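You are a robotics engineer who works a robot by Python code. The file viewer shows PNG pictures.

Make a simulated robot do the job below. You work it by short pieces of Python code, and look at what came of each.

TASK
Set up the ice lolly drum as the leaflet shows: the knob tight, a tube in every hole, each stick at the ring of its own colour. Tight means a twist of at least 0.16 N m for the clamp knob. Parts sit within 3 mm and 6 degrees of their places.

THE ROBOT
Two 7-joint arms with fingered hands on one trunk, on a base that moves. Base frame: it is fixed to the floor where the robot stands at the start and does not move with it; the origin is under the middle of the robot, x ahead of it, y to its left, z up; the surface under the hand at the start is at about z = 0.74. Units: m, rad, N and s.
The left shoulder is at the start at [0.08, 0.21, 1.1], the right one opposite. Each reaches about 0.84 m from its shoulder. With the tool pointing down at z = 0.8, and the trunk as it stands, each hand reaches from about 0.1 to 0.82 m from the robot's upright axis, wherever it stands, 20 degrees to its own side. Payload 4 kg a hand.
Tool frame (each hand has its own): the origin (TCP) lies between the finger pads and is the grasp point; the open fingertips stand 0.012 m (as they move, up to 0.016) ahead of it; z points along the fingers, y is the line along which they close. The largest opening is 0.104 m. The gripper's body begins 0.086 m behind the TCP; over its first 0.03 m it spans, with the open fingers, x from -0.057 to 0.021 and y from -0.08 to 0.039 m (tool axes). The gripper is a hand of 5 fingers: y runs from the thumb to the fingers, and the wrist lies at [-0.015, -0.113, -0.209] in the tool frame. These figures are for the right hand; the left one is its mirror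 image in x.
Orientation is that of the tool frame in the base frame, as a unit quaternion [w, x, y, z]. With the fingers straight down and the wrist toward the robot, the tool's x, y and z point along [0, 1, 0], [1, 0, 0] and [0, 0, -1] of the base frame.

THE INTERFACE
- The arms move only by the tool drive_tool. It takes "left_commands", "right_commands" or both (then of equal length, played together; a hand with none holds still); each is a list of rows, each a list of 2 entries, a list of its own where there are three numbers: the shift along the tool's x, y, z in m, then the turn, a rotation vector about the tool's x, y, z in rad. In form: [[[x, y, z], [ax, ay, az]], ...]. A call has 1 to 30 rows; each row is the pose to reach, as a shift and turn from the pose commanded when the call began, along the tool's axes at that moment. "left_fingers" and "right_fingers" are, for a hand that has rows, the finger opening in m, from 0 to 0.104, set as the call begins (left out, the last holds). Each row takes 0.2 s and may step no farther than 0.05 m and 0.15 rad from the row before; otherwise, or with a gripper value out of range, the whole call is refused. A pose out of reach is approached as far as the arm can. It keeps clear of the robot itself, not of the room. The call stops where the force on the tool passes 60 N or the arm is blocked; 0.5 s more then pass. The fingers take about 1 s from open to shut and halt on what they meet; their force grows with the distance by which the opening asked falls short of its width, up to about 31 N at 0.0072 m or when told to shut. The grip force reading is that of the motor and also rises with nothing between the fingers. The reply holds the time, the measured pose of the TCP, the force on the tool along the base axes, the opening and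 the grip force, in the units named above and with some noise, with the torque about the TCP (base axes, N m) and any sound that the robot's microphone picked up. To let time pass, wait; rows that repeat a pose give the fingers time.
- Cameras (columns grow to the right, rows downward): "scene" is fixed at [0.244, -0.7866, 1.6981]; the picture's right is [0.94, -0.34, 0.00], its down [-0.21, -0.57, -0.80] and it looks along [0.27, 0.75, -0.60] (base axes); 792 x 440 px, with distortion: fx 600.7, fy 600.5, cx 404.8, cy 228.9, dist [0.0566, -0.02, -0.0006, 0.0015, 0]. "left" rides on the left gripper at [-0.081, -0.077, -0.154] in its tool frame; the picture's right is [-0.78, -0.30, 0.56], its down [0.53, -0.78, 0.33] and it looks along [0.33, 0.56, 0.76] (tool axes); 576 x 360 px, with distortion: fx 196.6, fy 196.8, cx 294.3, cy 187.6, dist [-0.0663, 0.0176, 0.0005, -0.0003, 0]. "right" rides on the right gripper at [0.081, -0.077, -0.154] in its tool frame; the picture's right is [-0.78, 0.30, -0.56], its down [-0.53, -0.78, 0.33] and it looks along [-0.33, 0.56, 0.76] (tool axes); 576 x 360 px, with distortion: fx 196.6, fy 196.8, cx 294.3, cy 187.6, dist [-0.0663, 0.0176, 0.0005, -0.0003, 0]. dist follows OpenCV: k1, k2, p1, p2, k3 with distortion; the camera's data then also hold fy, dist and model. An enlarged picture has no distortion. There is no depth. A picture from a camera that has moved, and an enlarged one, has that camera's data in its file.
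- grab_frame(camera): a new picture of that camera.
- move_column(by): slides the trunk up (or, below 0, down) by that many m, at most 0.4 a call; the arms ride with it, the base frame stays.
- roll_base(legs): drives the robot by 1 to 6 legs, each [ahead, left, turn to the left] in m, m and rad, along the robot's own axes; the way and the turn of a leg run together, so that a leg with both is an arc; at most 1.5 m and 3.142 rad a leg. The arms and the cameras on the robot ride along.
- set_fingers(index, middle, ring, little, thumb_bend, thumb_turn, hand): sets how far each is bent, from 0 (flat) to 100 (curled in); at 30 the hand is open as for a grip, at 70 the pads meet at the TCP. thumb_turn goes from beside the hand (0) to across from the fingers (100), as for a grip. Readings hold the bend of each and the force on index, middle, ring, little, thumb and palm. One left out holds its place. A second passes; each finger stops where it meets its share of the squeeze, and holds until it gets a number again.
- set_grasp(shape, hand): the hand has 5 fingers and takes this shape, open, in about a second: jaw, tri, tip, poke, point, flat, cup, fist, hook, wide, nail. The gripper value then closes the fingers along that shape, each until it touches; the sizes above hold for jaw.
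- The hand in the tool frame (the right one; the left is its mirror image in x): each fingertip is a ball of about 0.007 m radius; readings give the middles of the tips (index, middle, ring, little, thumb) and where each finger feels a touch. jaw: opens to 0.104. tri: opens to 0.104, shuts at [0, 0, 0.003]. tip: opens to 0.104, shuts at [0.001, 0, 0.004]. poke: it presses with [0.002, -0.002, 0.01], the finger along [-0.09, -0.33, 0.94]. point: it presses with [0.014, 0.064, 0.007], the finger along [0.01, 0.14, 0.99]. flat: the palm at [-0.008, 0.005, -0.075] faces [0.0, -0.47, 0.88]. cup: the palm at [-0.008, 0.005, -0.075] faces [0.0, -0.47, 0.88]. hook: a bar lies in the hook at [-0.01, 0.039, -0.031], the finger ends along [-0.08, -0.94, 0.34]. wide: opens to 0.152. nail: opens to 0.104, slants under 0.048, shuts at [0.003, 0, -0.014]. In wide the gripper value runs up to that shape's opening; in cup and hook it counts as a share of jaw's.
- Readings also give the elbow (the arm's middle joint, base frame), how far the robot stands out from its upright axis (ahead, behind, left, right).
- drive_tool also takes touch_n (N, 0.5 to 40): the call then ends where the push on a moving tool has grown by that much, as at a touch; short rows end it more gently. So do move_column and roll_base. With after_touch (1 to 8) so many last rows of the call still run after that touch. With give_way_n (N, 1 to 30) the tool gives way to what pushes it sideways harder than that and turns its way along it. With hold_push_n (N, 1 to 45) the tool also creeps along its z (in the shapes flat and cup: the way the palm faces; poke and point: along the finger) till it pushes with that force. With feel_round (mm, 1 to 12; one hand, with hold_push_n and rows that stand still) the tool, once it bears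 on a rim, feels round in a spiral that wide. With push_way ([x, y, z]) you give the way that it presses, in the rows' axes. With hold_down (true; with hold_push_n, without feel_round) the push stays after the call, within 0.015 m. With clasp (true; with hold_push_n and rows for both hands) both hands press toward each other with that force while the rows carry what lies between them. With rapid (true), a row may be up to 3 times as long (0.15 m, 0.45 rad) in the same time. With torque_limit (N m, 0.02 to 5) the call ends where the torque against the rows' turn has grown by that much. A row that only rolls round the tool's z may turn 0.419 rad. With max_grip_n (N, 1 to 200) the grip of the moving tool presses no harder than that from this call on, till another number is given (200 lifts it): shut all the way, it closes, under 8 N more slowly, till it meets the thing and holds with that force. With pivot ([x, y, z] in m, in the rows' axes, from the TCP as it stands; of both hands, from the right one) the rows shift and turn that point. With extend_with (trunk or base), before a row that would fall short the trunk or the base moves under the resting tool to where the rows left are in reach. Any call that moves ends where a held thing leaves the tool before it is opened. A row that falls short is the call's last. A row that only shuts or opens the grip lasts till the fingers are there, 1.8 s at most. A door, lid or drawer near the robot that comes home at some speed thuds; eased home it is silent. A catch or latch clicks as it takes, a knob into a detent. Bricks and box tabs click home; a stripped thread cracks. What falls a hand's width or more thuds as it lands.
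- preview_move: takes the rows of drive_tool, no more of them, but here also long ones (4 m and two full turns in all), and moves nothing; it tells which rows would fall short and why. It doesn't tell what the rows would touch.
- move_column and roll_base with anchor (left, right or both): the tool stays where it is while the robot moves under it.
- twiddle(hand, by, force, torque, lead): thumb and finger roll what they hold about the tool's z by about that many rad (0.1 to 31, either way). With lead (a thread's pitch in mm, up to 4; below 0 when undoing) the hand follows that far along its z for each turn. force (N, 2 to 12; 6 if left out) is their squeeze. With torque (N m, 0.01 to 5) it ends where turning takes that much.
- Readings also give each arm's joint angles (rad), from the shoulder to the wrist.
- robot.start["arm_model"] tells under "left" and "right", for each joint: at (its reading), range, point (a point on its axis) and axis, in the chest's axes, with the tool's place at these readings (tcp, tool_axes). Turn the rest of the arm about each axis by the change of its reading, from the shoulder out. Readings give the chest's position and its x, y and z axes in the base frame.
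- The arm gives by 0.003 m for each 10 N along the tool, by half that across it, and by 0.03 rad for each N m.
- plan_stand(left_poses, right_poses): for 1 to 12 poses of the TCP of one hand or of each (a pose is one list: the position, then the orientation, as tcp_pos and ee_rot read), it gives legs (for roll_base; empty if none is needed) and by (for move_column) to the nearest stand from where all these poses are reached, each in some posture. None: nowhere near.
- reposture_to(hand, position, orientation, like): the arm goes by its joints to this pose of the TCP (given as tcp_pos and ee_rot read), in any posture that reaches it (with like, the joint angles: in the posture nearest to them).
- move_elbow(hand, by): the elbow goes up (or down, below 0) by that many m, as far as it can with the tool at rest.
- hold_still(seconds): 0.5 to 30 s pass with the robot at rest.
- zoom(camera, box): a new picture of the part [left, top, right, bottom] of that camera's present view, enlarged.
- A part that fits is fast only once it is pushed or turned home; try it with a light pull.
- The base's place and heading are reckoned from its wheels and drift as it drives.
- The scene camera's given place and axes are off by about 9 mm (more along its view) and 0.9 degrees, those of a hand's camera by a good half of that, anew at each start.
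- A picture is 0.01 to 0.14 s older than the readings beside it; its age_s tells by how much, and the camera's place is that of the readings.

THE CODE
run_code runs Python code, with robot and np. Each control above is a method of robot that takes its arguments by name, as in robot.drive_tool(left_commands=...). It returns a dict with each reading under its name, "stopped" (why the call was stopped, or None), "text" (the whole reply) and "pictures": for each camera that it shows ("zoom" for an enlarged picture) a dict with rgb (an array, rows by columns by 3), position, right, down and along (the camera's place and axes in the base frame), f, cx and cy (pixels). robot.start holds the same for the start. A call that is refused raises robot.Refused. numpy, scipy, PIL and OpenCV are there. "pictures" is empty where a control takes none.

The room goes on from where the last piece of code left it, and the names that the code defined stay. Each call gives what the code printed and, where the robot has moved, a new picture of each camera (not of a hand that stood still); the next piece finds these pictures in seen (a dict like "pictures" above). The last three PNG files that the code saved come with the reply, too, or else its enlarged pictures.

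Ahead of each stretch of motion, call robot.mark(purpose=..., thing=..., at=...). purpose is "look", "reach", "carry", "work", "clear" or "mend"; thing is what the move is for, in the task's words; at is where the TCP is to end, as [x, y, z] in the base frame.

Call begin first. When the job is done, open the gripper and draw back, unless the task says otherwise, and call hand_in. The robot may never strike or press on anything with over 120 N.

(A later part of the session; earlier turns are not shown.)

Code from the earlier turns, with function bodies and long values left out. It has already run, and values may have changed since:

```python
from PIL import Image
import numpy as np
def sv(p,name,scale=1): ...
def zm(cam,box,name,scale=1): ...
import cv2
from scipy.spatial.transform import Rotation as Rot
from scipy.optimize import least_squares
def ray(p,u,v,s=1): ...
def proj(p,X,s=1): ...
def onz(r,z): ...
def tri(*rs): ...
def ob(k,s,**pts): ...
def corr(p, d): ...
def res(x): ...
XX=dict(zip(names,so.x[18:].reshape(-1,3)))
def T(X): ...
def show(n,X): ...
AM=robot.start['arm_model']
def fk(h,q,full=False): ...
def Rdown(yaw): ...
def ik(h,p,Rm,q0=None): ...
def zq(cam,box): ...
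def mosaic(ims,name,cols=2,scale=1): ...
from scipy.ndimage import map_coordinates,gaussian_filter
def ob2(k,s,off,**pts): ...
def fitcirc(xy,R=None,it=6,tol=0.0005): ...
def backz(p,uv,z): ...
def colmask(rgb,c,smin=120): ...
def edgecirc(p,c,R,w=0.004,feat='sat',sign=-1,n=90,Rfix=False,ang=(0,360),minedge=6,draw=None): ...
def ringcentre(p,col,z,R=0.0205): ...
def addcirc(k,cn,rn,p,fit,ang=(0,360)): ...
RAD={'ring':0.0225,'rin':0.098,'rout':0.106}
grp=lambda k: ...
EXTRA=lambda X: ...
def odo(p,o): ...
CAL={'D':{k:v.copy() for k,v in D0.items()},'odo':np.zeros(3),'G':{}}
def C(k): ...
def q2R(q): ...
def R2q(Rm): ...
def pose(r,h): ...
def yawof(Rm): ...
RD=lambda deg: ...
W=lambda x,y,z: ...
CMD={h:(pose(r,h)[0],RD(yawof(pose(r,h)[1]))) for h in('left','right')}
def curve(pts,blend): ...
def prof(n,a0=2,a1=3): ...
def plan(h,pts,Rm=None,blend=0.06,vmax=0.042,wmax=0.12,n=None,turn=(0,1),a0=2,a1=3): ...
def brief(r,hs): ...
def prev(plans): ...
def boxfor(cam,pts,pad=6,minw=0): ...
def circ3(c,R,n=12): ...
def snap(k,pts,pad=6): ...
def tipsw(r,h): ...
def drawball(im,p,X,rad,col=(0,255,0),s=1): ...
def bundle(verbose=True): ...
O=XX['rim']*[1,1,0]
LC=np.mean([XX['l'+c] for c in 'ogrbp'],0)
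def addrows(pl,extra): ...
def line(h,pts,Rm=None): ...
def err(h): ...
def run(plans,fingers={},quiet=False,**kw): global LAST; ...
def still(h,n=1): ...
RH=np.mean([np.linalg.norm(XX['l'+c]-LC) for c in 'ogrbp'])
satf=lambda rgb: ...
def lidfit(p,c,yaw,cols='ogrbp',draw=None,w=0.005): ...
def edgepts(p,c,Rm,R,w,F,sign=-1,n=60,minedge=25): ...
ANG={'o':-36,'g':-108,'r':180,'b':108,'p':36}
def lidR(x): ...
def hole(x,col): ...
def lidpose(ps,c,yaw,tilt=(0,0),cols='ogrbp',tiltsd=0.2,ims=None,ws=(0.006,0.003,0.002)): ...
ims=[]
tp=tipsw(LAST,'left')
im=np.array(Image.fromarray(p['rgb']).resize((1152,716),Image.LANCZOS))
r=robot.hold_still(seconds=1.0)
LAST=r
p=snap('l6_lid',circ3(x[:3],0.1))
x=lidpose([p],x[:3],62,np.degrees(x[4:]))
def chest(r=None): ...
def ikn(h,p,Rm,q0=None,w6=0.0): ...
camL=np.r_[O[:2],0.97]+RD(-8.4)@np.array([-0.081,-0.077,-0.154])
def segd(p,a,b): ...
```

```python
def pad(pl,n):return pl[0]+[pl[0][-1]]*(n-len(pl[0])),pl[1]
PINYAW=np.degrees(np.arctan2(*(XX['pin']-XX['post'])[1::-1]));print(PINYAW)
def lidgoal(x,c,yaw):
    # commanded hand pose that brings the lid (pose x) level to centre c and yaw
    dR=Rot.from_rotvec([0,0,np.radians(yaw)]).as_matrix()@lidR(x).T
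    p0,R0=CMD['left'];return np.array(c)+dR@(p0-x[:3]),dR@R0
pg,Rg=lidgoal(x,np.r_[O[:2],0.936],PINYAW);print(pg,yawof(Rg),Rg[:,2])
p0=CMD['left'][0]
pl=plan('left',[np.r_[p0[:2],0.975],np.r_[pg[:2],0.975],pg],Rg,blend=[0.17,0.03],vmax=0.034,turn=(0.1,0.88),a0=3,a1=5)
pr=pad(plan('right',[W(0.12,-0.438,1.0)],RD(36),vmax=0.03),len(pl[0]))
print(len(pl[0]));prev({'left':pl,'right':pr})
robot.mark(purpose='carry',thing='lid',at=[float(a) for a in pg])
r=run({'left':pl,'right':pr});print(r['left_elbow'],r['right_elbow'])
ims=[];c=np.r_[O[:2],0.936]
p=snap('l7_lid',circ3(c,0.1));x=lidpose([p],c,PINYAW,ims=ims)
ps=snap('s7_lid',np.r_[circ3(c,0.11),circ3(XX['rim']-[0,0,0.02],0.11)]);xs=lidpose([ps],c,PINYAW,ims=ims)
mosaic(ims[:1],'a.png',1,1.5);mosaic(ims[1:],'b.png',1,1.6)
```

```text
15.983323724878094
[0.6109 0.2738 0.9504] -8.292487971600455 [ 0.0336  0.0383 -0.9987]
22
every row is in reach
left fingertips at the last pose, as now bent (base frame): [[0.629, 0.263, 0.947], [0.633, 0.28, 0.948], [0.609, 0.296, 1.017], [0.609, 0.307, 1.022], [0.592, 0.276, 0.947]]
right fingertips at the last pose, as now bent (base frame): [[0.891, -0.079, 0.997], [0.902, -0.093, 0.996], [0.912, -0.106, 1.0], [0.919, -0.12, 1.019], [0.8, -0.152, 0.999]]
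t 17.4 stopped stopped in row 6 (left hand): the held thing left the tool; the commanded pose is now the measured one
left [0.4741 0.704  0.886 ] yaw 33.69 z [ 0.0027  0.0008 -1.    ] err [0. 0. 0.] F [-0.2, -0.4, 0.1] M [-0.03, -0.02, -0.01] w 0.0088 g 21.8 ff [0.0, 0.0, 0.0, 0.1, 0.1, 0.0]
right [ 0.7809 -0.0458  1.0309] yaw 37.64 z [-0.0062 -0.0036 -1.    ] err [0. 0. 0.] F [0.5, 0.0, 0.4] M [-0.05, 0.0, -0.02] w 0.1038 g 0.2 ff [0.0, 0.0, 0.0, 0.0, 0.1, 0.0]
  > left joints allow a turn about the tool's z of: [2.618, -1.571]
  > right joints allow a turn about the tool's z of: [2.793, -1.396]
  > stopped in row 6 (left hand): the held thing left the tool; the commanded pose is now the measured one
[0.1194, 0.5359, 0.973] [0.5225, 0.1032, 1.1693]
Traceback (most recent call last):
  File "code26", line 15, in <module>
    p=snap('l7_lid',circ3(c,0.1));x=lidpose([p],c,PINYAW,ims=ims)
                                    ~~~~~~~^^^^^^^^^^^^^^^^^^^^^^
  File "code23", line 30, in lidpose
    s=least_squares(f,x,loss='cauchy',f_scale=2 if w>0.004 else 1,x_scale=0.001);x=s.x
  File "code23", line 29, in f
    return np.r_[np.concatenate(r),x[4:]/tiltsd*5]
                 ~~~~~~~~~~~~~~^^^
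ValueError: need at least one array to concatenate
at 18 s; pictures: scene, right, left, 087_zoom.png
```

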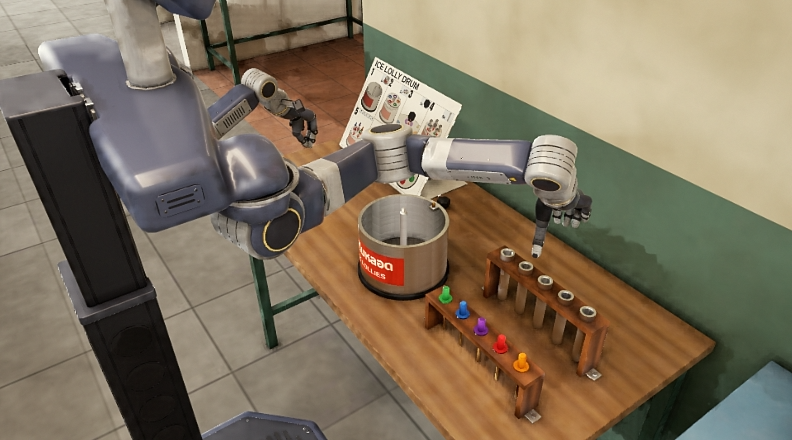

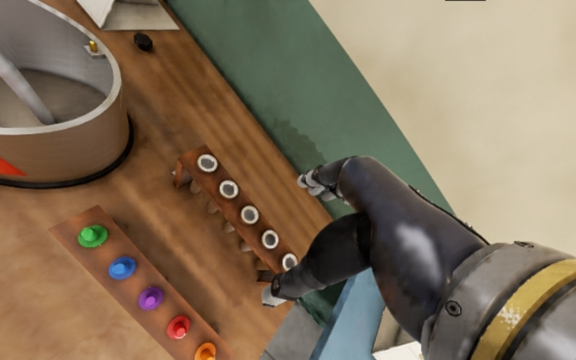

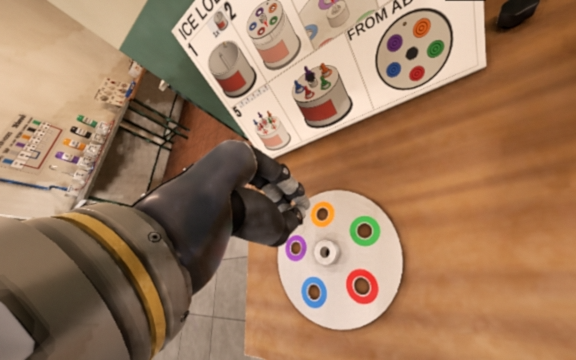

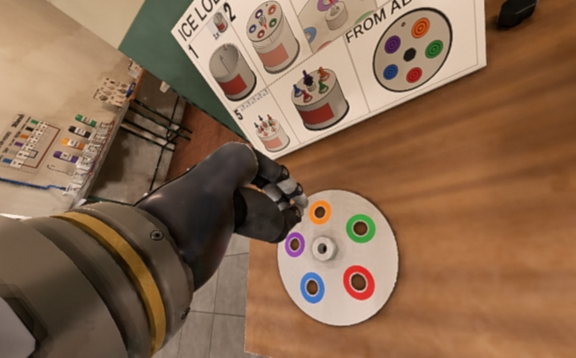

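```python
print(LAST['text'])
p=snap('l8_lid',circ3(LC,0.12))
cs={}
for col in 'ogrb':
    m=colmask(p['rgb'],col).astype(np.uint8);m=cv2.morphologyEx(m,cv2.MORPH_OPEN,np.ones((3,3)))
    n,lab,st,cen=cv2.connectedComponentsWithStats(m);k=st[1:,4].argmax()+1;cs[col]=backz(p,cen[k][None],0.7455)[0];print(col,cs[col])
d=cs['g']-cs['b'];yw=np.degrees(np.arctan2(d[1],d[0]))+90;c=cs['r']+RH*np.array([np.cos(np.radians(yw)),np.sin(np.radians(yw)),0])
ims=[];x=lidpose([p],c,yw,ims=ims)
p=snap('l8_hub',circ3(x[:3]+[0,0,0.01],0.022));im=np.array(Image.fromarray(p['rgb']).resize((1152,716),Image.LANCZOS))
def drawc(im,p,c,R,s=1,col=(0,255,0),Rm=np.eye(3)):
    a=np.linspace(0,2*np.pi,60);X=np.array(c)+R*np.stack([np.cos(a),np.sin(a),0*a],1)@Rm.T
    cv2.polylines(im,[np.round(proj(p,X,s)*8).astype(np.int32)],True,col,1,cv2.LINE_AA,3)
drawc(im,p,x[:3],0.0178,2);drawc(im,p,x[:3]+[0,0,0.0175],0.0178,2);drawc(im,p,x[:3]+[0,0,0.0175],0.0083,2)
Image.fromarray(im).save('b.png');mosaic(ims,'a.png',1,1.5)
```

```text
t: 17.4
left_tcp_pos: [0.4741, 0.704, 0.886]
left_ee_rot: [0.001, 0.472, 0.882, 0.001]
left_contact_force: [-0.2, -0.4, 0.1]
left_moment: [-0.03, -0.02, -0.01]
left_gripper_width: 0.0088
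left_gripper_force: 21.8
left_shape: tri
left_bend: [71.0, 72.0, 100.0, 100.0, 69.0, 100.0]
left_finger forces: [0.0, 0.0, 0.0, 0.1, 0.1, 0.0]
left_fingertips: [[-0.0078, 0.0067, 0.0025], [0.0088, 0.004, -0.0001], [0.0244, -0.0036, -0.0663], [0.0363, -0.0061, -0.0702], [-0.0017, 0.0007, -0.0018]]
left_joint angles: [1.421, 0.745, -1.077, 1.62, 0.616, -1.29, 0.115]
left_elbow: [0.1194, 0.5359, 0.973]
right_tcp_pos: [0.7809, -0.0458, 1.0309]
right_ee_rot: [-0.002, 0.441, 0.897, -0.003]
right_contact_force: [0.5, 0.0, 0.4]
right_moment: [-0.05, 0.0, -0.02]
right_gripper_width: 0.1038
right_gripper_force: 0.2
right_shape: jaw
right_bend: [30.0, 30.0, 30.0, 30.0, 30.0, 97.0]
right_finger forces: [0.0, 0.0, 0.0, 0.0, 0.1, 0.0]
right_fingertips: [[0.0055, 0.058, 0.0035], [-0.0104, 0.0595, 0.0045], [-0.0286, 0.0588, 0.0003], [-0.0422, 0.0568, -0.0185], [-0.0002, -0.0601, 0.0025]]
right_joint angles: [-0.239, 1.482, 1.318, 1.403, -0.789, -1.728, -1.389]
right_elbow: [0.5225, 0.1032, 1.1693]
left joints allow a turn about the tool's z of: [2.618, -1.571]
right joints allow a turn about the tool's z of: [2.793, -1.396]
trunk travel left (down, up): [-0.577, 0.263]
robot x, y, heading: [0.1439, 0.1219, 0.275]
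stands out: [0.649, 0.27, 0.537, 0.445]
chest position: [0.1426, 0.1243, 1.2031]
chest axes: [[0.9623, 0.272, -0.0023], [-0.272, 0.9623, -0.0023], [0.0016, 0.0029, 1.0]]
stopped in row 6 (left hand): the held thing left the tool; the commanded pose is now the measured one
o [0.5017 0.7498 0.7455]
g [0.4817 0.6749 0.7455]
r [0.4044 0.6709 0.7455]
b [0.3769 0.7432 0.7455]
lid [0.4409 0.728  0.7441] yaw 56.87 tilt [-0.2305  0.0685] med res mm 0.109 [('o', 45), ('g', 32), ('r', 60), ('b', 60)]
at 18 s; pictures: b.png, a.png
```

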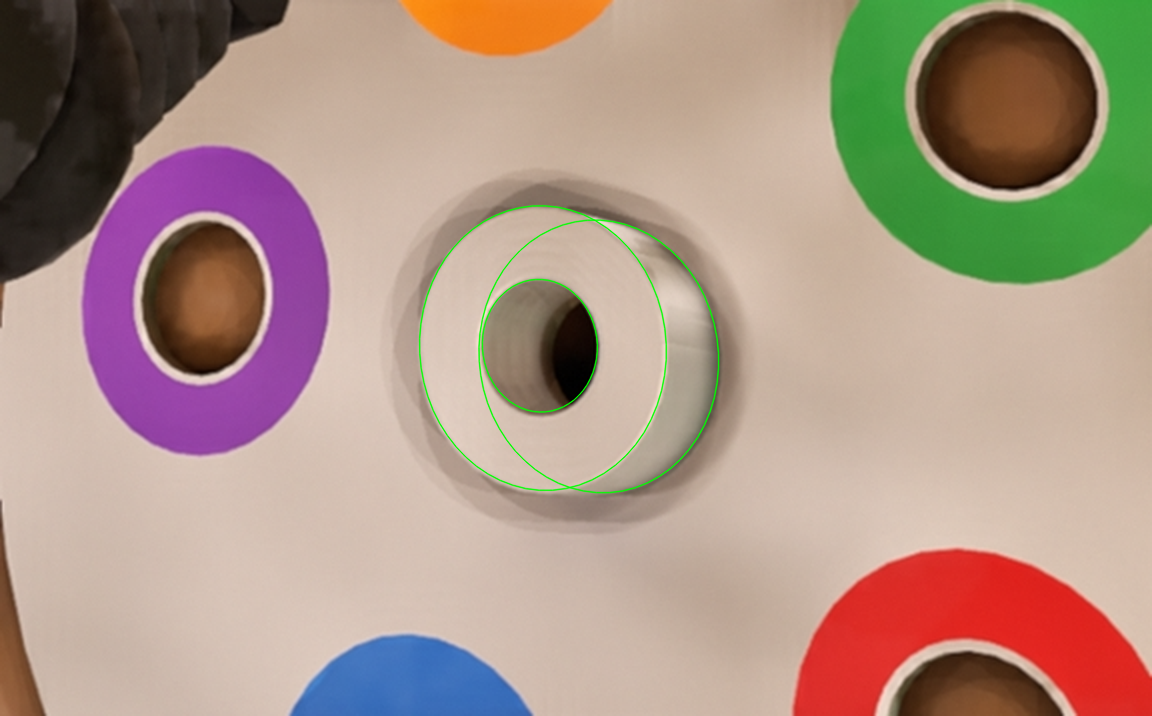

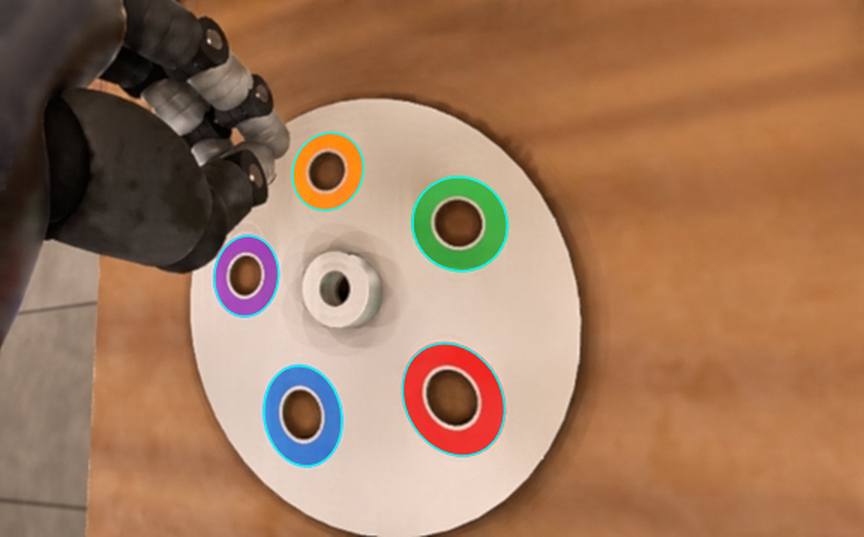

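```python
LC2=np.r_[(x[:3]+(x[:3]-p['position'])*(0.7452-x[2])/(x[2]-p['position'][2]))[:2],0.7452];print(LC2)
LY=np.degrees(x[3])
CMD['left']=(pose(LAST,'left')[0],pose(LAST,'left')[1]);CMD['right']=pose(LAST,'right')
robot.mark(purpose='mend',thing='lid',at=[float(LC2[0]),float(LC2[1]),0.757])
r=run({'left':plan('left',[np.r_[LC2[:2],0.83],np.r_[LC2[:2],0.775]],RD(36),blend=0.04,vmax=0.025,a1=4)},{'left':0.054})
p=snap('l9_lid',circ3(LC2,0.1));x=lidpose([p],LC2,LY)
tp=tipsw(r,'left');print(r['left_fingertips'],(tp[0]+tp[1])/4+tp[4]/2)
```

```text
[0.4409 0.7275 0.7452]
t 19.7 stopped None
left [0.4408 0.7255 0.7745] yaw 35.90 z [ 0.0036  0.0027 -1.    ] err [-0.0001 -0.002  -0.0005] F [-0.6, 0.4, 0.1] M [0.02, 0.03, -0.01] w 0.0539 g 0.0 ff [0.1, 0.1, 0.1, 0.0, 0.0, 0.1]
  > left joints allow a turn about the tool's z of: [1.92, -2.793]
lid [0.44   0.7288 0.7441] yaw 56.81 tilt [-0.1341  0.0571] med res mm 0.098 [('o', 31), ('g', 53), ('r', 60), ('b', 41)]
[[-0.0088, 0.0338, 0.0037], [0.0092, 0.0344, 0.0032], [0.0252, -0.0069, -0.055], [0.0364, -0.0078, -0.0623], [-0.0001, -0.0347, 0.0034]] [0.4405 0.7254 0.7711]
at 20 s; pictures: scene, left, 095_zoom.png
```

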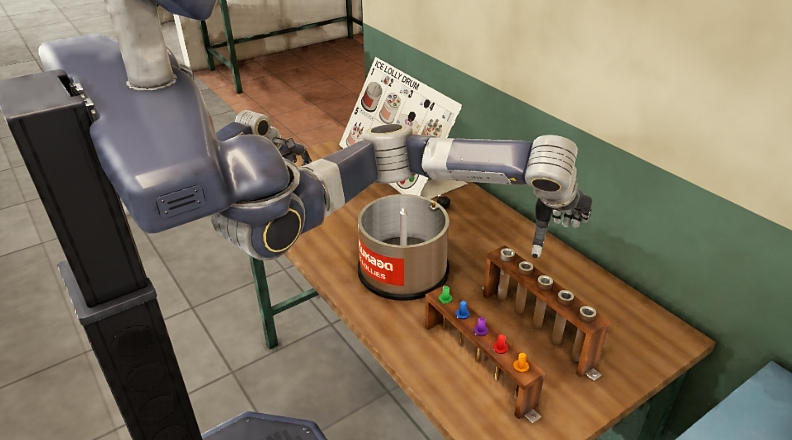

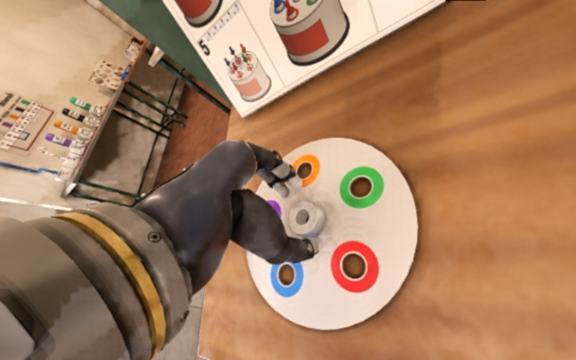

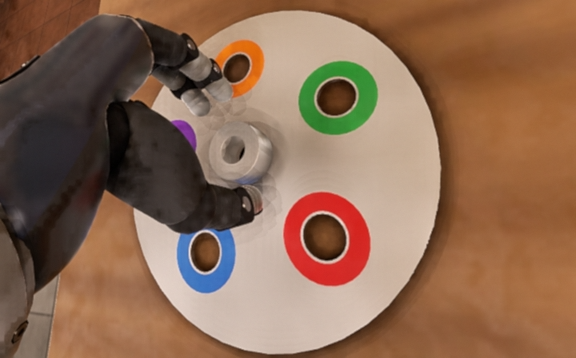

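```python
def touchline(r,h):
    for l in r['text'].split('\n'):
        if l.startswith(h+'_touch') or l.startswith(h+'_fingertips') or l.startswith(h+'_bend'):print(l)
def inhand(x,h='left'):
    p_,R_=pose(LAST,h);return R_.T@(x[:3]-p_)
tg=np.r_[x[:2],0.7555];e=err('left');e[1]*=0.6
r=run({'left':plan('left',[tg-e],vmax=0.008)})
r=run({'left':still('left')},{'left':0.0},max_grip_n=8);touchline(r,'left')
p=snap('l10_lid',circ3(x[:3],0.1));x=lidpose([p],x[:3],LY);print('in hand',inhand(x))
def gripview(k,name,x):
    tp=tipsw(LAST,'left');p=snap(k,tp[[0,1,4]],10);im=np.array(Image.fromarray(p['rgb']).resize((1152,716),Image.LANCZOS))
    for i in (0,1,4):drawball(im,p,tp[i],0.007,s=2)
    Image.fromarray(im).save(name)
    q=(tp[[0,1,4]]-x[:3])@lidR(x);print('tips r',np.hypot(q[:,0],q[:,1]),'h',q[:,2])
gripview('l10_hub','a.png',x)
```

```text
t 20.9 stopped None
left [0.4406 0.7298 0.7555] yaw 35.90 z [ 0.0027  0.0009 -1.    ] err [ 0.0005 -0.0003 -0.0005] F [-0.7, -0.3, 0.8] M [0.0, 0.0, -0.01] w 0.0532 g 0.2 ff [0.1, 0.0, 0.0, 0.1, 0.5, 0.1]
  > left joints allow a turn about the tool's z of: [1.745, -2.618]
t 22.4 stopped None
left [0.4407 0.7303 0.7555] yaw 35.90 z [ 0.0036  0.0027 -1.    ] err [ 0.0006  0.0002 -0.0005] F [1.3, -0.9, 3.0] M [0.01, -0.01, 0.06] w 0.0275 g 7.5 ff [5.2, 1.5, 0.0, 0.1, 6.0, 0.0]
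  > left joints allow a turn about the tool's z of: [1.745, -2.618]
left_bend: [61.0, 61.0, 96.0, 97.0, 58.0, 100.0]
left_fingertips: [[-0.0086, 0.0194, 0.0042], [0.0095, 0.0187, 0.0045], [0.0251, -0.0068, -0.0556], [0.0353, -0.0084, -0.062], [0.0002, -0.0239, 0.0025]]
left_touch: [[-0.0081, 0.0168, 0.007], [0.0065, 0.0148, 0.0039], -, -, [-0.001, -0.0223, 0.0055]]
lid [0.4393 0.7275 0.7438] yaw 56.84 tilt [-0.0701 -0.0342] med res mm 0.084 [('o', 27), ('g', 51), ('r', 60), ('b', 49)]
in hand [-0.0015 -0.0028  0.0117]
tips r [0.0233 0.0241 0.0212] h [0.0076 0.0073 0.0091]
at 22 s; pictures: scene, left, a.png
```

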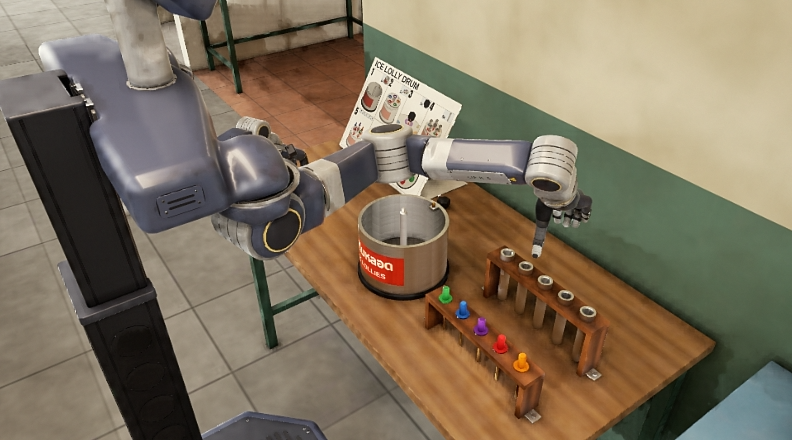

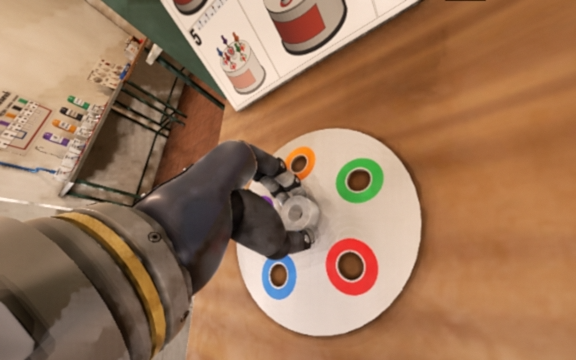

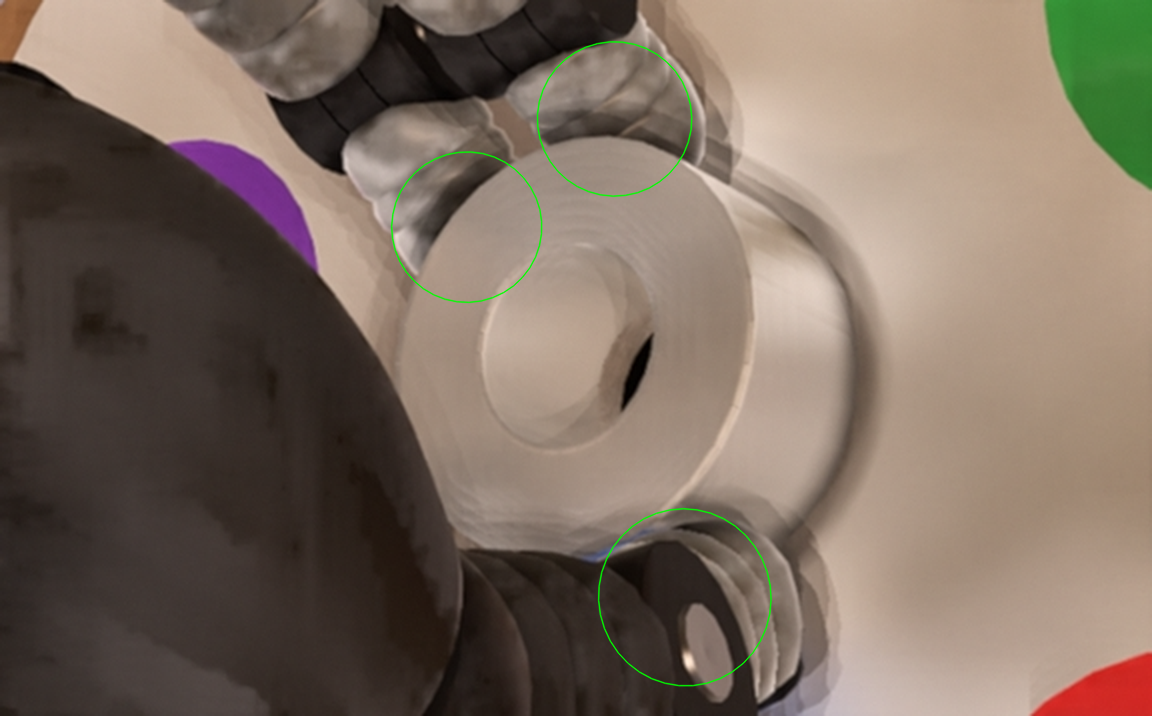

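```python
p0=CMD['left'][0]
r=run({'left':line('left',[p0+[0,0,z] for z in (0.002,0.005,0.008,0.009)])},max_grip_n=10);touchline(r,'left')
p=snap('l11_lid',circ3(x[:3],0.1));x=lidpose([p],x[:3]+[0,0,0.005],LY);print('in hand',inhand(x))
gripview('l11_hub','a.png',x)
```

```text
t 23.7 stopped None
left [0.4402 0.7305 0.7628] yaw 35.90 z [ 0.0036  0.0027 -1.    ] err [ 0.0001  0.0004 -0.0022] F [-0.4, -0.1, -4.7] M [0.03, 0.02, -0.03] w 0.0225 g 9.7 ff [5.1, 4.4, 0.0, 0.0, 8.4, 0.0]
  > left joints allow a turn about the tool's z of: [1.745, -2.618]
left_bend: [62.0, 61.0, 100.0, 100.0, 59.0, 100.0]
left_fingertips: [[-0.0086, 0.0164, 0.0038], [0.0091, 0.0178, 0.0044], [0.0257, -0.0044, -0.0653], [0.0361, -0.0059, -0.0702], [0.0002, -0.0209, 0.0032]]
left_touch: [[-0.0081, 0.0147, 0.004], [0.0047, 0.0158, 0.0107], -, -, [0.0005, -0.0193, 0.0028]]
lid [0.4408 0.7286 0.7485] yaw 57.01 tilt [-2.1961 -0.236 ] med res mm 0.107 [('o', 27), ('g', 45), ('r', 60), ('b', 50)]
in hand [-0.0019 -0.0007  0.0143]
tips r [0.0183 0.0211 0.0205] h [0.0106 0.0107 0.0106]
at 24 s; pictures: scene, left, a.png
```

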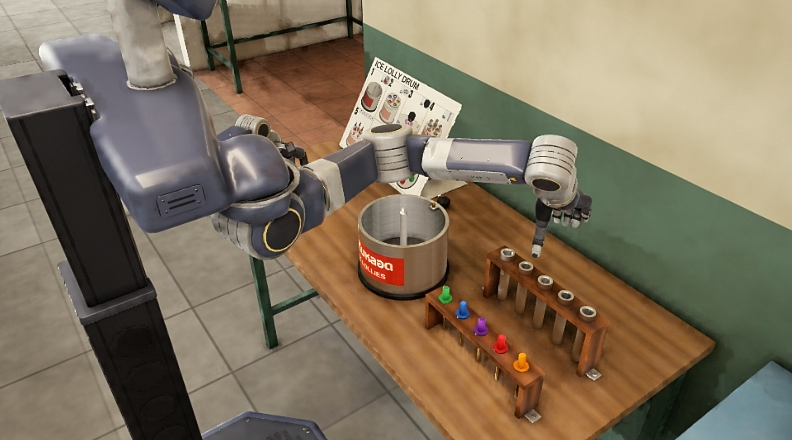

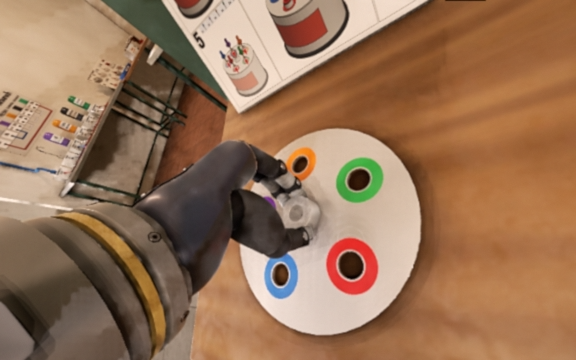

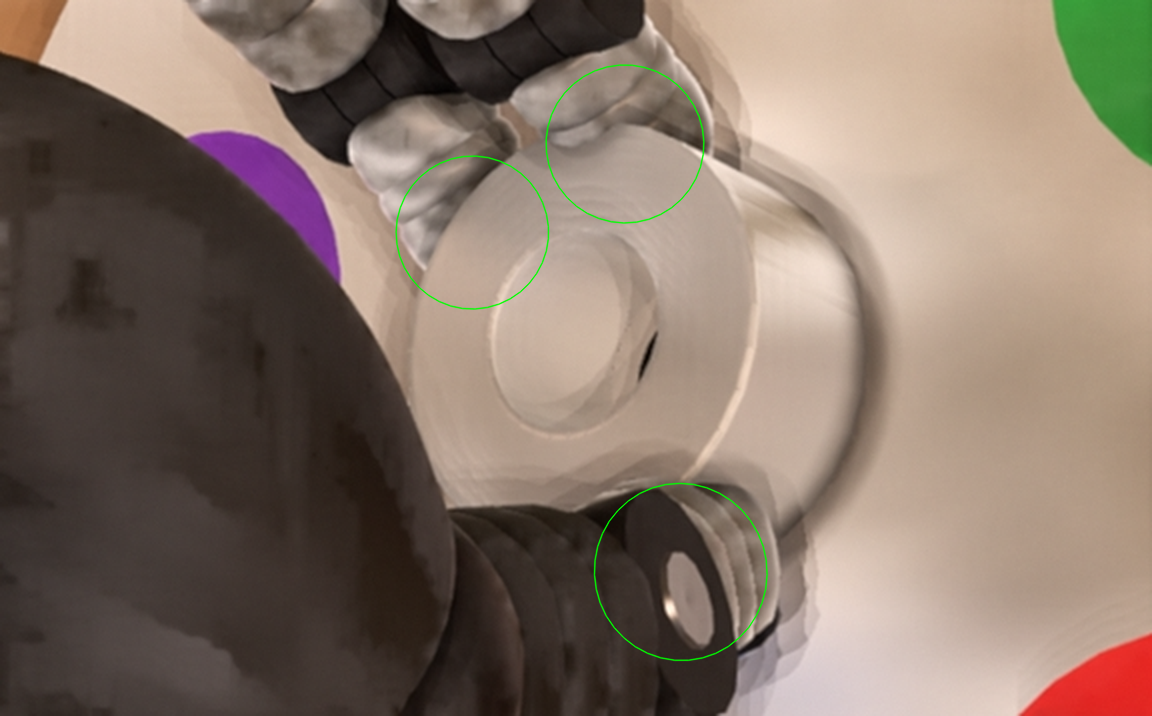

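```python
pg,Rg=lidgoal(x,W(-0.005,0.245,0.766),PINYAW);print(pg,yawof(Rg),Rg[:,2])
p0=CMD['left'][0]
pl=plan('left',[np.r_[p0[:2],pg[2]],pg],Rg,blend=0.018,vmax=0.022,turn=(0.08,1),a0=4,a1=4)
pr=pad(plan('right',[W(0.12,-0.438,1.0)],RD(36),vmax=0.02),len(pl[0]))
print(len(pl[0]));prev({'left':pl,'right':pr})
robot.mark(purpose='carry',thing='lid',at=[float(a) for a in pg])
r=run({'left':pl,'right':pr});touchline(r,'left')
c=W(-0.005,0.245,0.766)
p=snap('l12_lid',circ3(c,0.1));x=lidpose([p],c,PINYAW);print('in hand',inhand(x))
gripview('l12_hub','a.png',x)
```

```text
[0.54   0.5096 0.7825] -5.04637719728304 [ 0.022   0.0316 -0.9993]
16
every row is in reach
left fingertips at the last pose, as now bent (base frame): [[0.557, 0.499, 0.777], [0.559, 0.517, 0.777], [0.536, 0.533, 0.847], [0.536, 0.544, 0.852], [0.52, 0.512, 0.777]]
right fingertips at the last pose, as now bent (base frame): [[0.892, -0.075, 0.998], [0.902, -0.088, 0.996], [0.913, -0.102, 1.0], [0.92, -0.115, 1.019], [0.801, -0.149, 0.998]]
t 27.8 stopped None
left [0.5406 0.5091 0.7809] yaw -5.12 z [ 0.0199  0.0345 -0.9992] err [ 0.0006 -0.0005 -0.0016] F [0.9, 0.4, -4.3] M [0.01, 0.0, -0.01] w 0.0216 g 9.9 ff [4.2, 4.8, 0.1, 0.0, 8.7, 0.1]
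right [ 0.8491 -0.1148  1.0007] yaw 36.51 z [-0.008   0.0063 -0.9999] err [ 0.0007 -0.0013  0.0007] F [0.5, 0.0, 0.3] M [0.02, -0.02, -0.01] w 0.1038 g 0.0 ff [0.1, 0.1, 0.0, 0.1, 0.1, 0.0]
  > left joints allow a turn about the tool's z of: [2.967, -2.269]
  > right joints allow a turn about the tool's z of: [2.443, -0.698]
left_bend: [62.0, 62.0, 100.0, 100.0, 60.0, 100.0]
left_fingertips: [[-0.009, 0.0154, 0.004], [0.0091, 0.0178, 0.0044], [0.0255, -0.0043, -0.0649], [0.0377, -0.0062, -0.0693], [0.0002, -0.0209, 0.0032]]
left_touch: [[-0.0079, 0.0141, 0.0037], [0.0041, 0.015, 0.0101], -, -, [0.0006, -0.0184, 0.0028]]
lid [0.5398 0.5086 0.7657] yaw 18.54 tilt [-2.2693  1.1186] med res mm 0.099 [('o', 30), ('g', 51), ('r', 60), ('b', 56)]
in hand [-0.0012 -0.001   0.0152]
tips r [0.0182 0.0206 0.0203] h [0.0111 0.0121 0.0114]
at 28 s; pictures: scene, right, left, a.png
```

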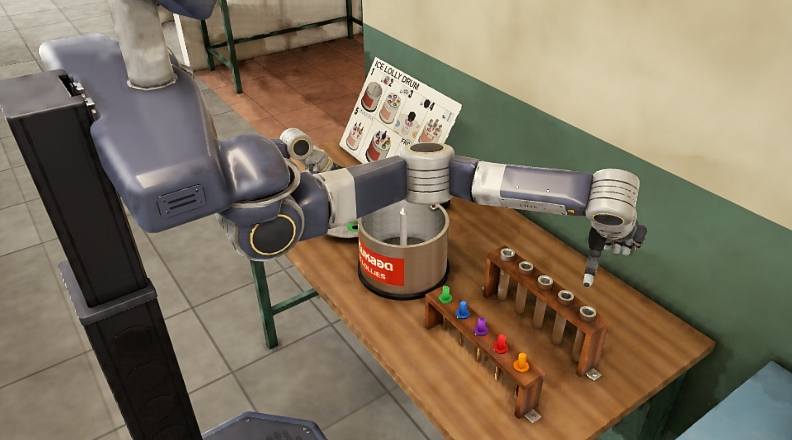

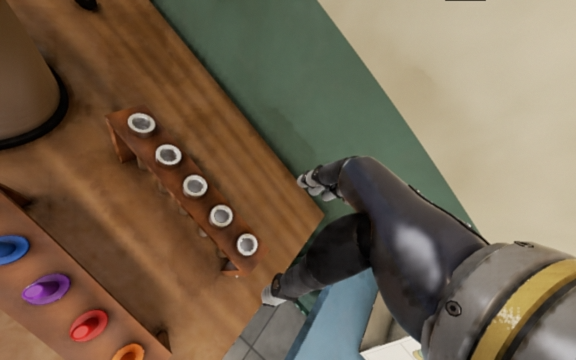

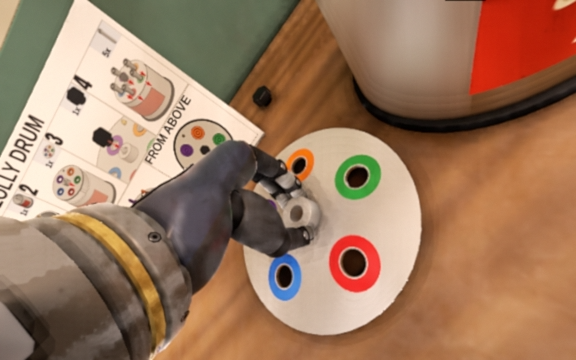

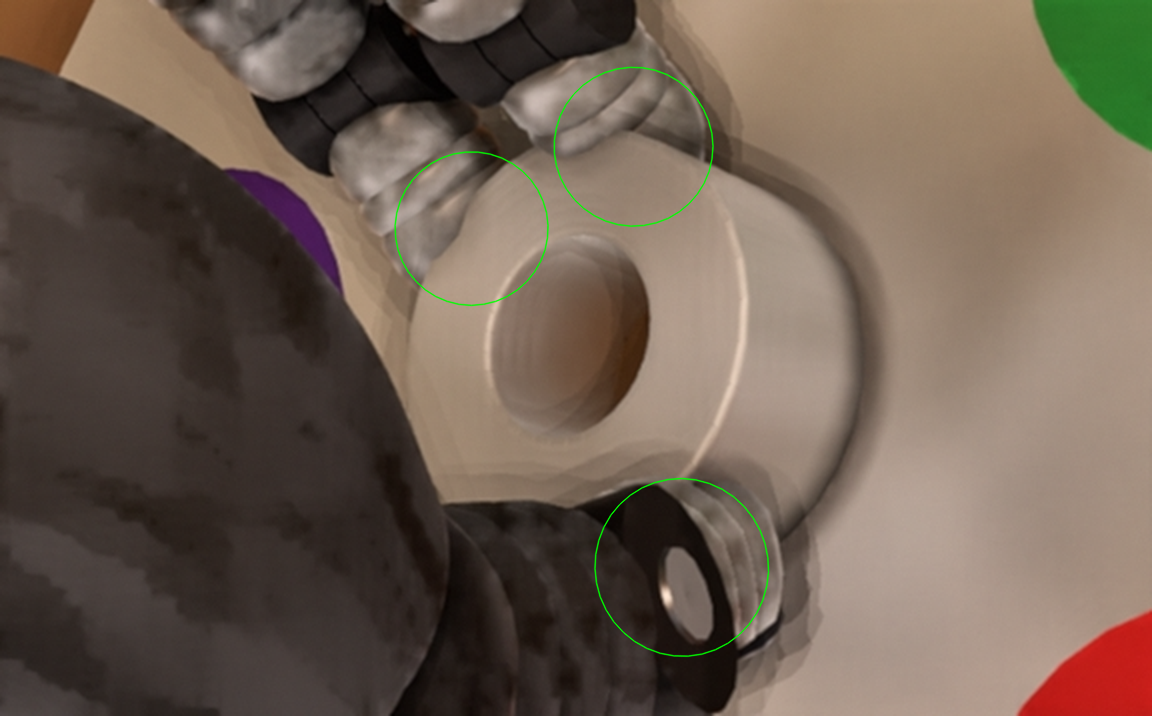

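```python
p0=CMD['left'][0]
robot.mark(purpose='mend',thing='lid',at=[float(p0[0]),float(p0[1]),0.759])
dz=x[2]-0.7442
r=run({'left':plan('left',[p0-[0,0,dz+0.0005]],vmax=0.006)});touchline(r,'left')
p=snap('l13_lid',circ3(x[:3]-[0,0,dz],0.1));x=lidpose([p],x[:3]-[0,0,dz],np.degrees(x[3]));print('in hand',inhand(x))
gripview('l13_hub','a.png',x)
```

```text
t 29.5 stopped None
left [0.5416 0.5096 0.7595] yaw -4.97 z [ 0.0241  0.0329 -0.9992] err [ 0.0016 -0.     -0.001 ] F [0.2, 0.4, -1.0] M [0.03, -0.06, 0.01] w 0.0228 g 10.0 ff [4.3, 5.7, 0.0, 0.0, 9.0, 0.0]
  > left joints allow a turn about the tool's z of: [2.793, -2.443]
left_bend: [62.0, 62.0, 100.0, 100.0, 61.0, 100.0]
left_fingertips: [[-0.009, 0.0154, 0.004], [0.0091, 0.0178, 0.0044], [0.0255, -0.0043, -0.0649], [0.0377, -0.0062, -0.0693], [0.0007, -0.0214, 0.0031]]
left_touch: [[-0.0081, 0.0151, 0.0043], [0.005, 0.0153, 0.0112], -, -, [0.0014, -0.0192, 0.0029]]
lid [0.5409 0.5085 0.7451] yaw 16.91 tilt [-0.0764  0.0438] med res mm 0.095 [('o', 33), ('g', 41), ('r', 60), ('b', 54)]
in hand [-0.0017 -0.0009  0.0143]
tips r [0.0178 0.0212 0.0208] h [0.0104 0.0107 0.0108]
at 29 s; pictures: scene, left, a.png
```

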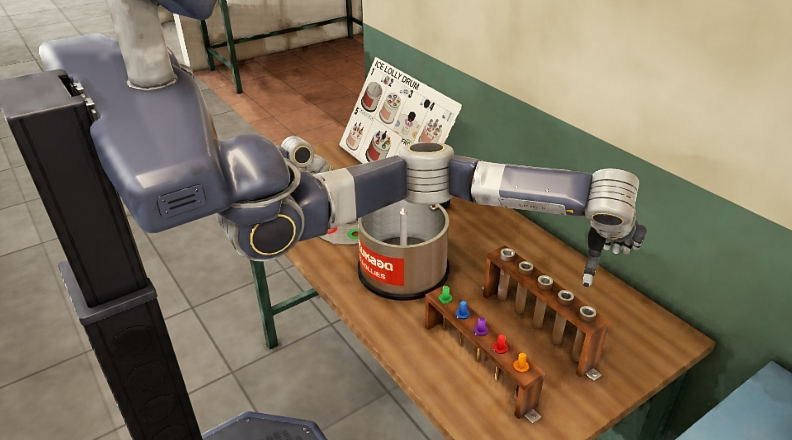

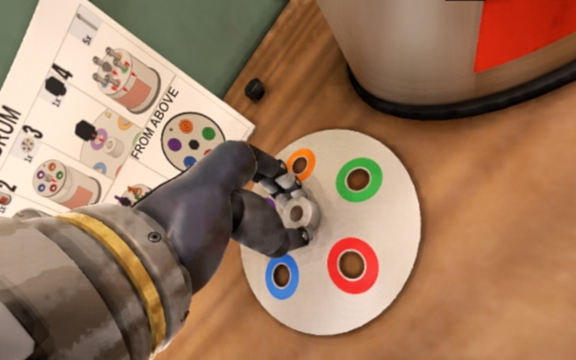

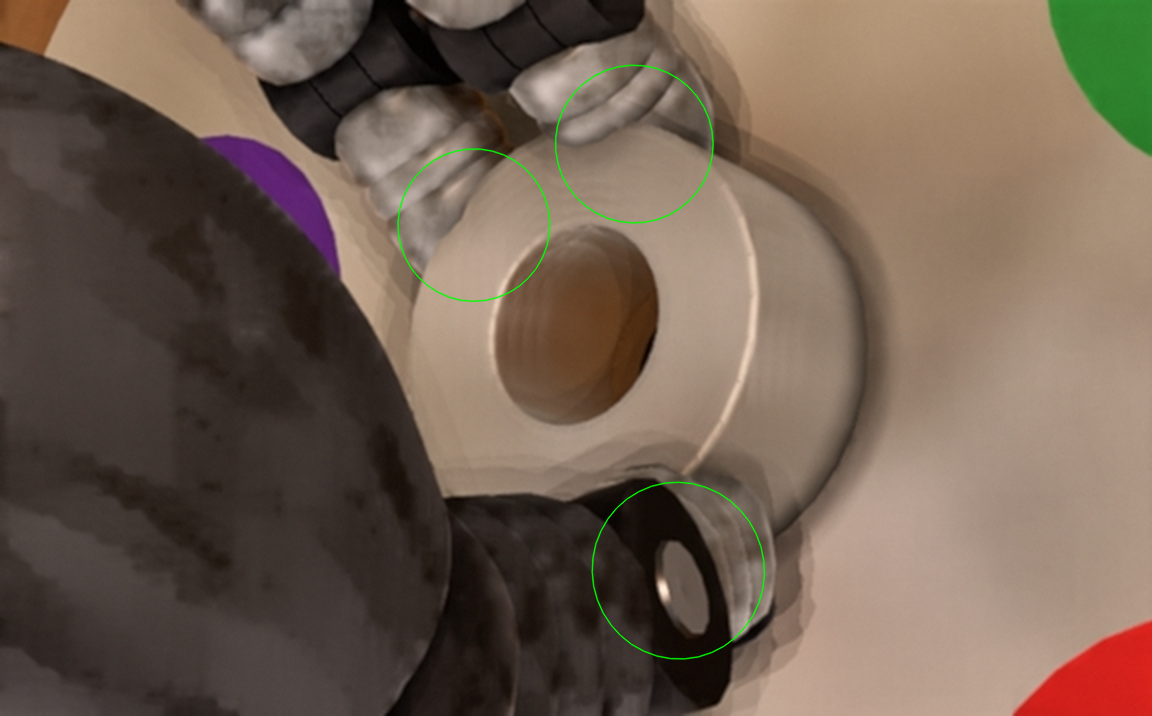

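```python
def lidcheck(k,x,dz=0,view=None):
    c=x[:3]+[0,0,dz] if np.isscalar(dz) else x[:3]+dz
    p=snap(k,circ3(c,0.1));x=lidpose([p],c,np.degrees(x[3]),np.degrees(x[4:]));p_,R_=pose(LAST,'left')
    rel=Rot.from_matrix(R_.T@lidR(x)@np.diag([1,-1,-1.]))
    n=R_.T@lidR(x)[:,2];print('in hand',inhand(x),'normal (tool) deg',np.degrees(n[:2]),'yaw rel %.2f'%(np.degrees(x[3])-yawof(R_)))
    return x
p0=CMD['left'][0]
r=run({'left':line('left',[p0+[0,0,z] for z in (0.002,0.005,0.009,0.012,0.013)])},max_grip_n=6.5);touchline(r,'left')
x=lidcheck('l14_lid',x,0.012)
r=robot.hold_still(seconds=3);LAST=r;brief(r,['left']);touchline(r,'left')
x=lidcheck('l15_lid',x)
gripview('l15_hub','a.png',x)
```

```text
t 30.7 stopped None
left [0.5424 0.5092 0.7715] yaw -4.96 z [ 0.0212  0.033  -0.9992] err [ 0.0024 -0.0004 -0.002 ] F [0.2, 0.5, -4.2] M [0.01, 0.02, -0.01] w 0.0216 g 7.0 ff [4.2, 2.8, 0.1, 0.1, 6.7, 0.0]
  > left joints allow a turn about the tool's z of: [2.967, -2.269]
left_bend: [63.0, 62.0, 100.0, 100.0, 60.0, 100.0]
left_fingertips: [[-0.009, 0.0154, 0.004], [0.0091, 0.0178, 0.0044], [0.0255, -0.0043, -0.0649], [0.0377, -0.0062, -0.0693], [-0.0003, -0.0216, 0.0026]]
left_touch: [[-0.0084, 0.0153, 0.0045], [0.0049, 0.0161, 0.01], -, -, [0.0004, -0.0198, 0.0032]]
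lid [0.5406 0.5086 0.7531] yaw 19.13 tilt [-5.2808  1.3719] med res mm 0.084 [('o', 23), ('g', 40), ('r', 60), ('b', 60)]
in hand [-0.0014 -0.0021  0.0183] normal (tool) deg [7.3496 1.9527] yaw rel 24.09
t 33.7 stopped None
left [0.5424 0.5093 0.7714] yaw -5.05 z [ 0.0213  0.033  -0.9992] err [ 0.0024 -0.0003 -0.0021] F [0.9, 0.5, -3.9] M [-0.01, -0.02, -0.03] w 0.0205 g 6.2 ff [2.9, 3.1, 0.1, 0.0, 5.8, 0.1]
left_bend: [63.0, 62.0, 100.0, 100.0, 62.0, 100.0]
left_fingertips: [[-0.0102, 0.0158, 0.0041], [0.0091, 0.0178, 0.0044], [0.0255, -0.0043, -0.0649], [0.0377, -0.0062, -0.0693], [0.0007, -0.0211, 0.0031]]
left_touch: [[-0.0083, 0.0145, 0.0046], [0.0057, 0.0163, 0.0086], -, -, [0.0011, -0.0196, 0.0035]]
lid [0.5404 0.5097 0.752 ] yaw 18.12 tilt [-2.8093  3.3407] med res mm 0.115 [('o', 27), ('g', 43), ('r', 60), ('b', 59)]
in hand [-0.0005 -0.0024  0.0193] normal (tool) deg [5.0727 4.1223] yaw rel 23.16
tips r [0.0204 0.0207 0.0198] h [0.0156 0.0171 0.0149]
at 34 s; pictures: scene, left, a.png
```

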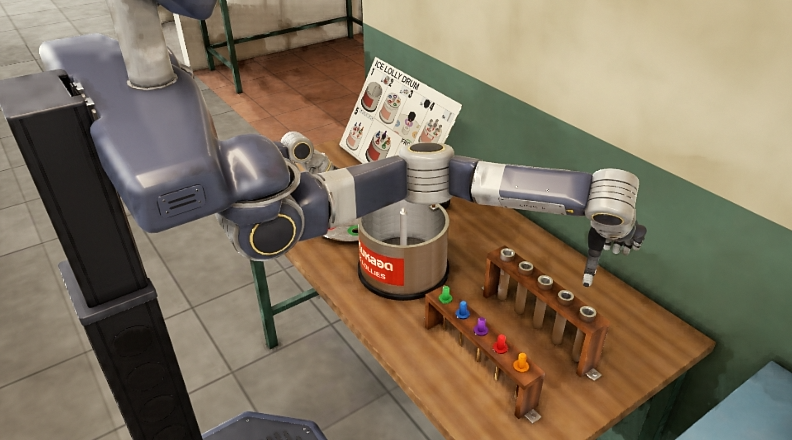

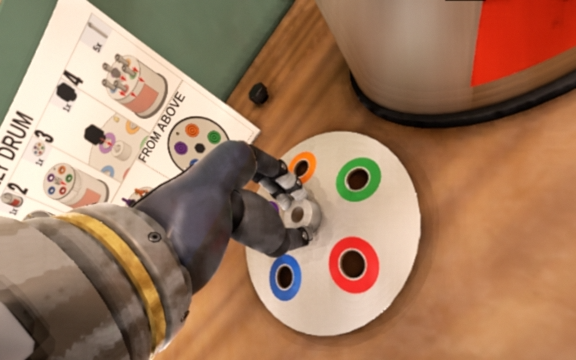

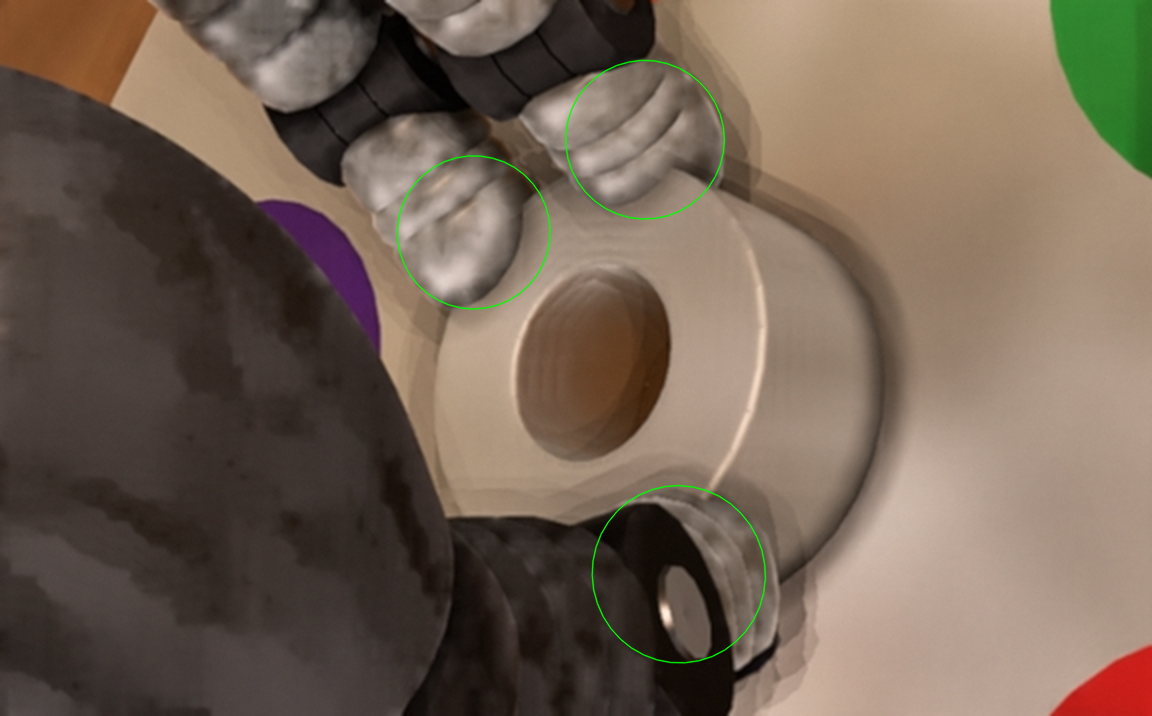

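```python
p0=CMD['left'][0]
dz=x[2]-0.7447
r=run({'left':line('left',[p0-[0,0,z] for z in (0.002,0.005,dz+0.001,dz+0.001)],RD(-5))},max_grip_n=14);touchline(r,'left')
x=lidcheck('l16_lid',np.r_[x[:4],0,0],-dz)
p0=CMD['left'][0]
r=run({'left':line('left',[p0-[0,0,z] for z in (0.002,0.004,0.005)])});touchline(r,'left')
x=lidcheck('l17_lid',x)
gripview('l17_hub','a.png',x)
```

```text
t 34.6 stopped None
left [0.5415 0.5102 0.7656] yaw -4.94 z [ 0.0071  0.0011 -1.    ] err [0.0015 0.0006 0.0004] F [-1.2, 0.6, -1.7] M [0.02, -0.19, 0.02] w 0.019 g 13.9 ff [7.0, 8.1, 0.0, 0.1, 14.2, 0.0]
  > left joints allow a turn about the tool's z of: [2.793, -2.443]
left_bend: [63.0, 62.0, 100.0, 100.0, 62.0, 100.0]
left_fingertips: [[-0.0088, 0.0153, 0.0044], [0.0091, 0.0178, 0.0044], [0.0255, -0.0043, -0.0649], [0.0377, -0.0062, -0.0693], [0.0007, -0.0211, 0.0031]]
left_touch: [[-0.009, 0.0139, 0.0046], [0.0043, 0.0155, 0.0109], -, -, [0.0016, -0.0187, 0.0029]]
lid [0.5406 0.5098 0.7456] yaw 17.81 tilt [-0.297   1.2817] med res mm 0.097 [('o', 31), ('g', 46), ('r', 60), ('b', 60)]
in hand [-0.0005 -0.001   0.02  ] normal (tool) deg [0.5047 1.6524] yaw rel 22.75
t 35.4 stopped None
left [0.5417 0.5094 0.7633] yaw -4.94 z [ 0.0071  0.0011 -1.    ] err [ 0.0017 -0.0002  0.0031] F [-0.8, -0.3, 5.2] M [0.05, -0.13, 0.0] w 0.019 g 14.4 ff [7.1, 8.6, 0.0, 0.0, 15.2, 0.1]
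  > left joints allow a turn about the tool's z of: [2.793, -2.443]
left_bend: [63.0, 61.0, 100.0, 100.0, 62.0, 100.0]
left_fingertips: [[-0.0088, 0.0153, 0.0044], [0.0091, 0.0178, 0.0044], [0.0255, -0.0043, -0.0649], [0.0377, -0.0062, -0.0693], [0.0007, -0.0211, 0.0031]]
left_touch: [[-0.0086, 0.0137, 0.0045], [0.0054, 0.0161, 0.0112], -, -, [0.0013, -0.0193, 0.0028]]
lid [0.5397 0.5108 0.7447] yaw 17.83 tilt [0.0166 0.0484] med res mm 0.090 [('o', 31), ('g', 41), ('r', 60), ('b', 56)]
in hand [ 0.0012 -0.0022  0.0186] normal (tool) deg [0.0861 0.4509] yaw rel 22.77
tips r [0.02   0.0214 0.019 ] h [0.0143 0.0144 0.0153]
at 35 s; pictures: scene, left, a.png
```

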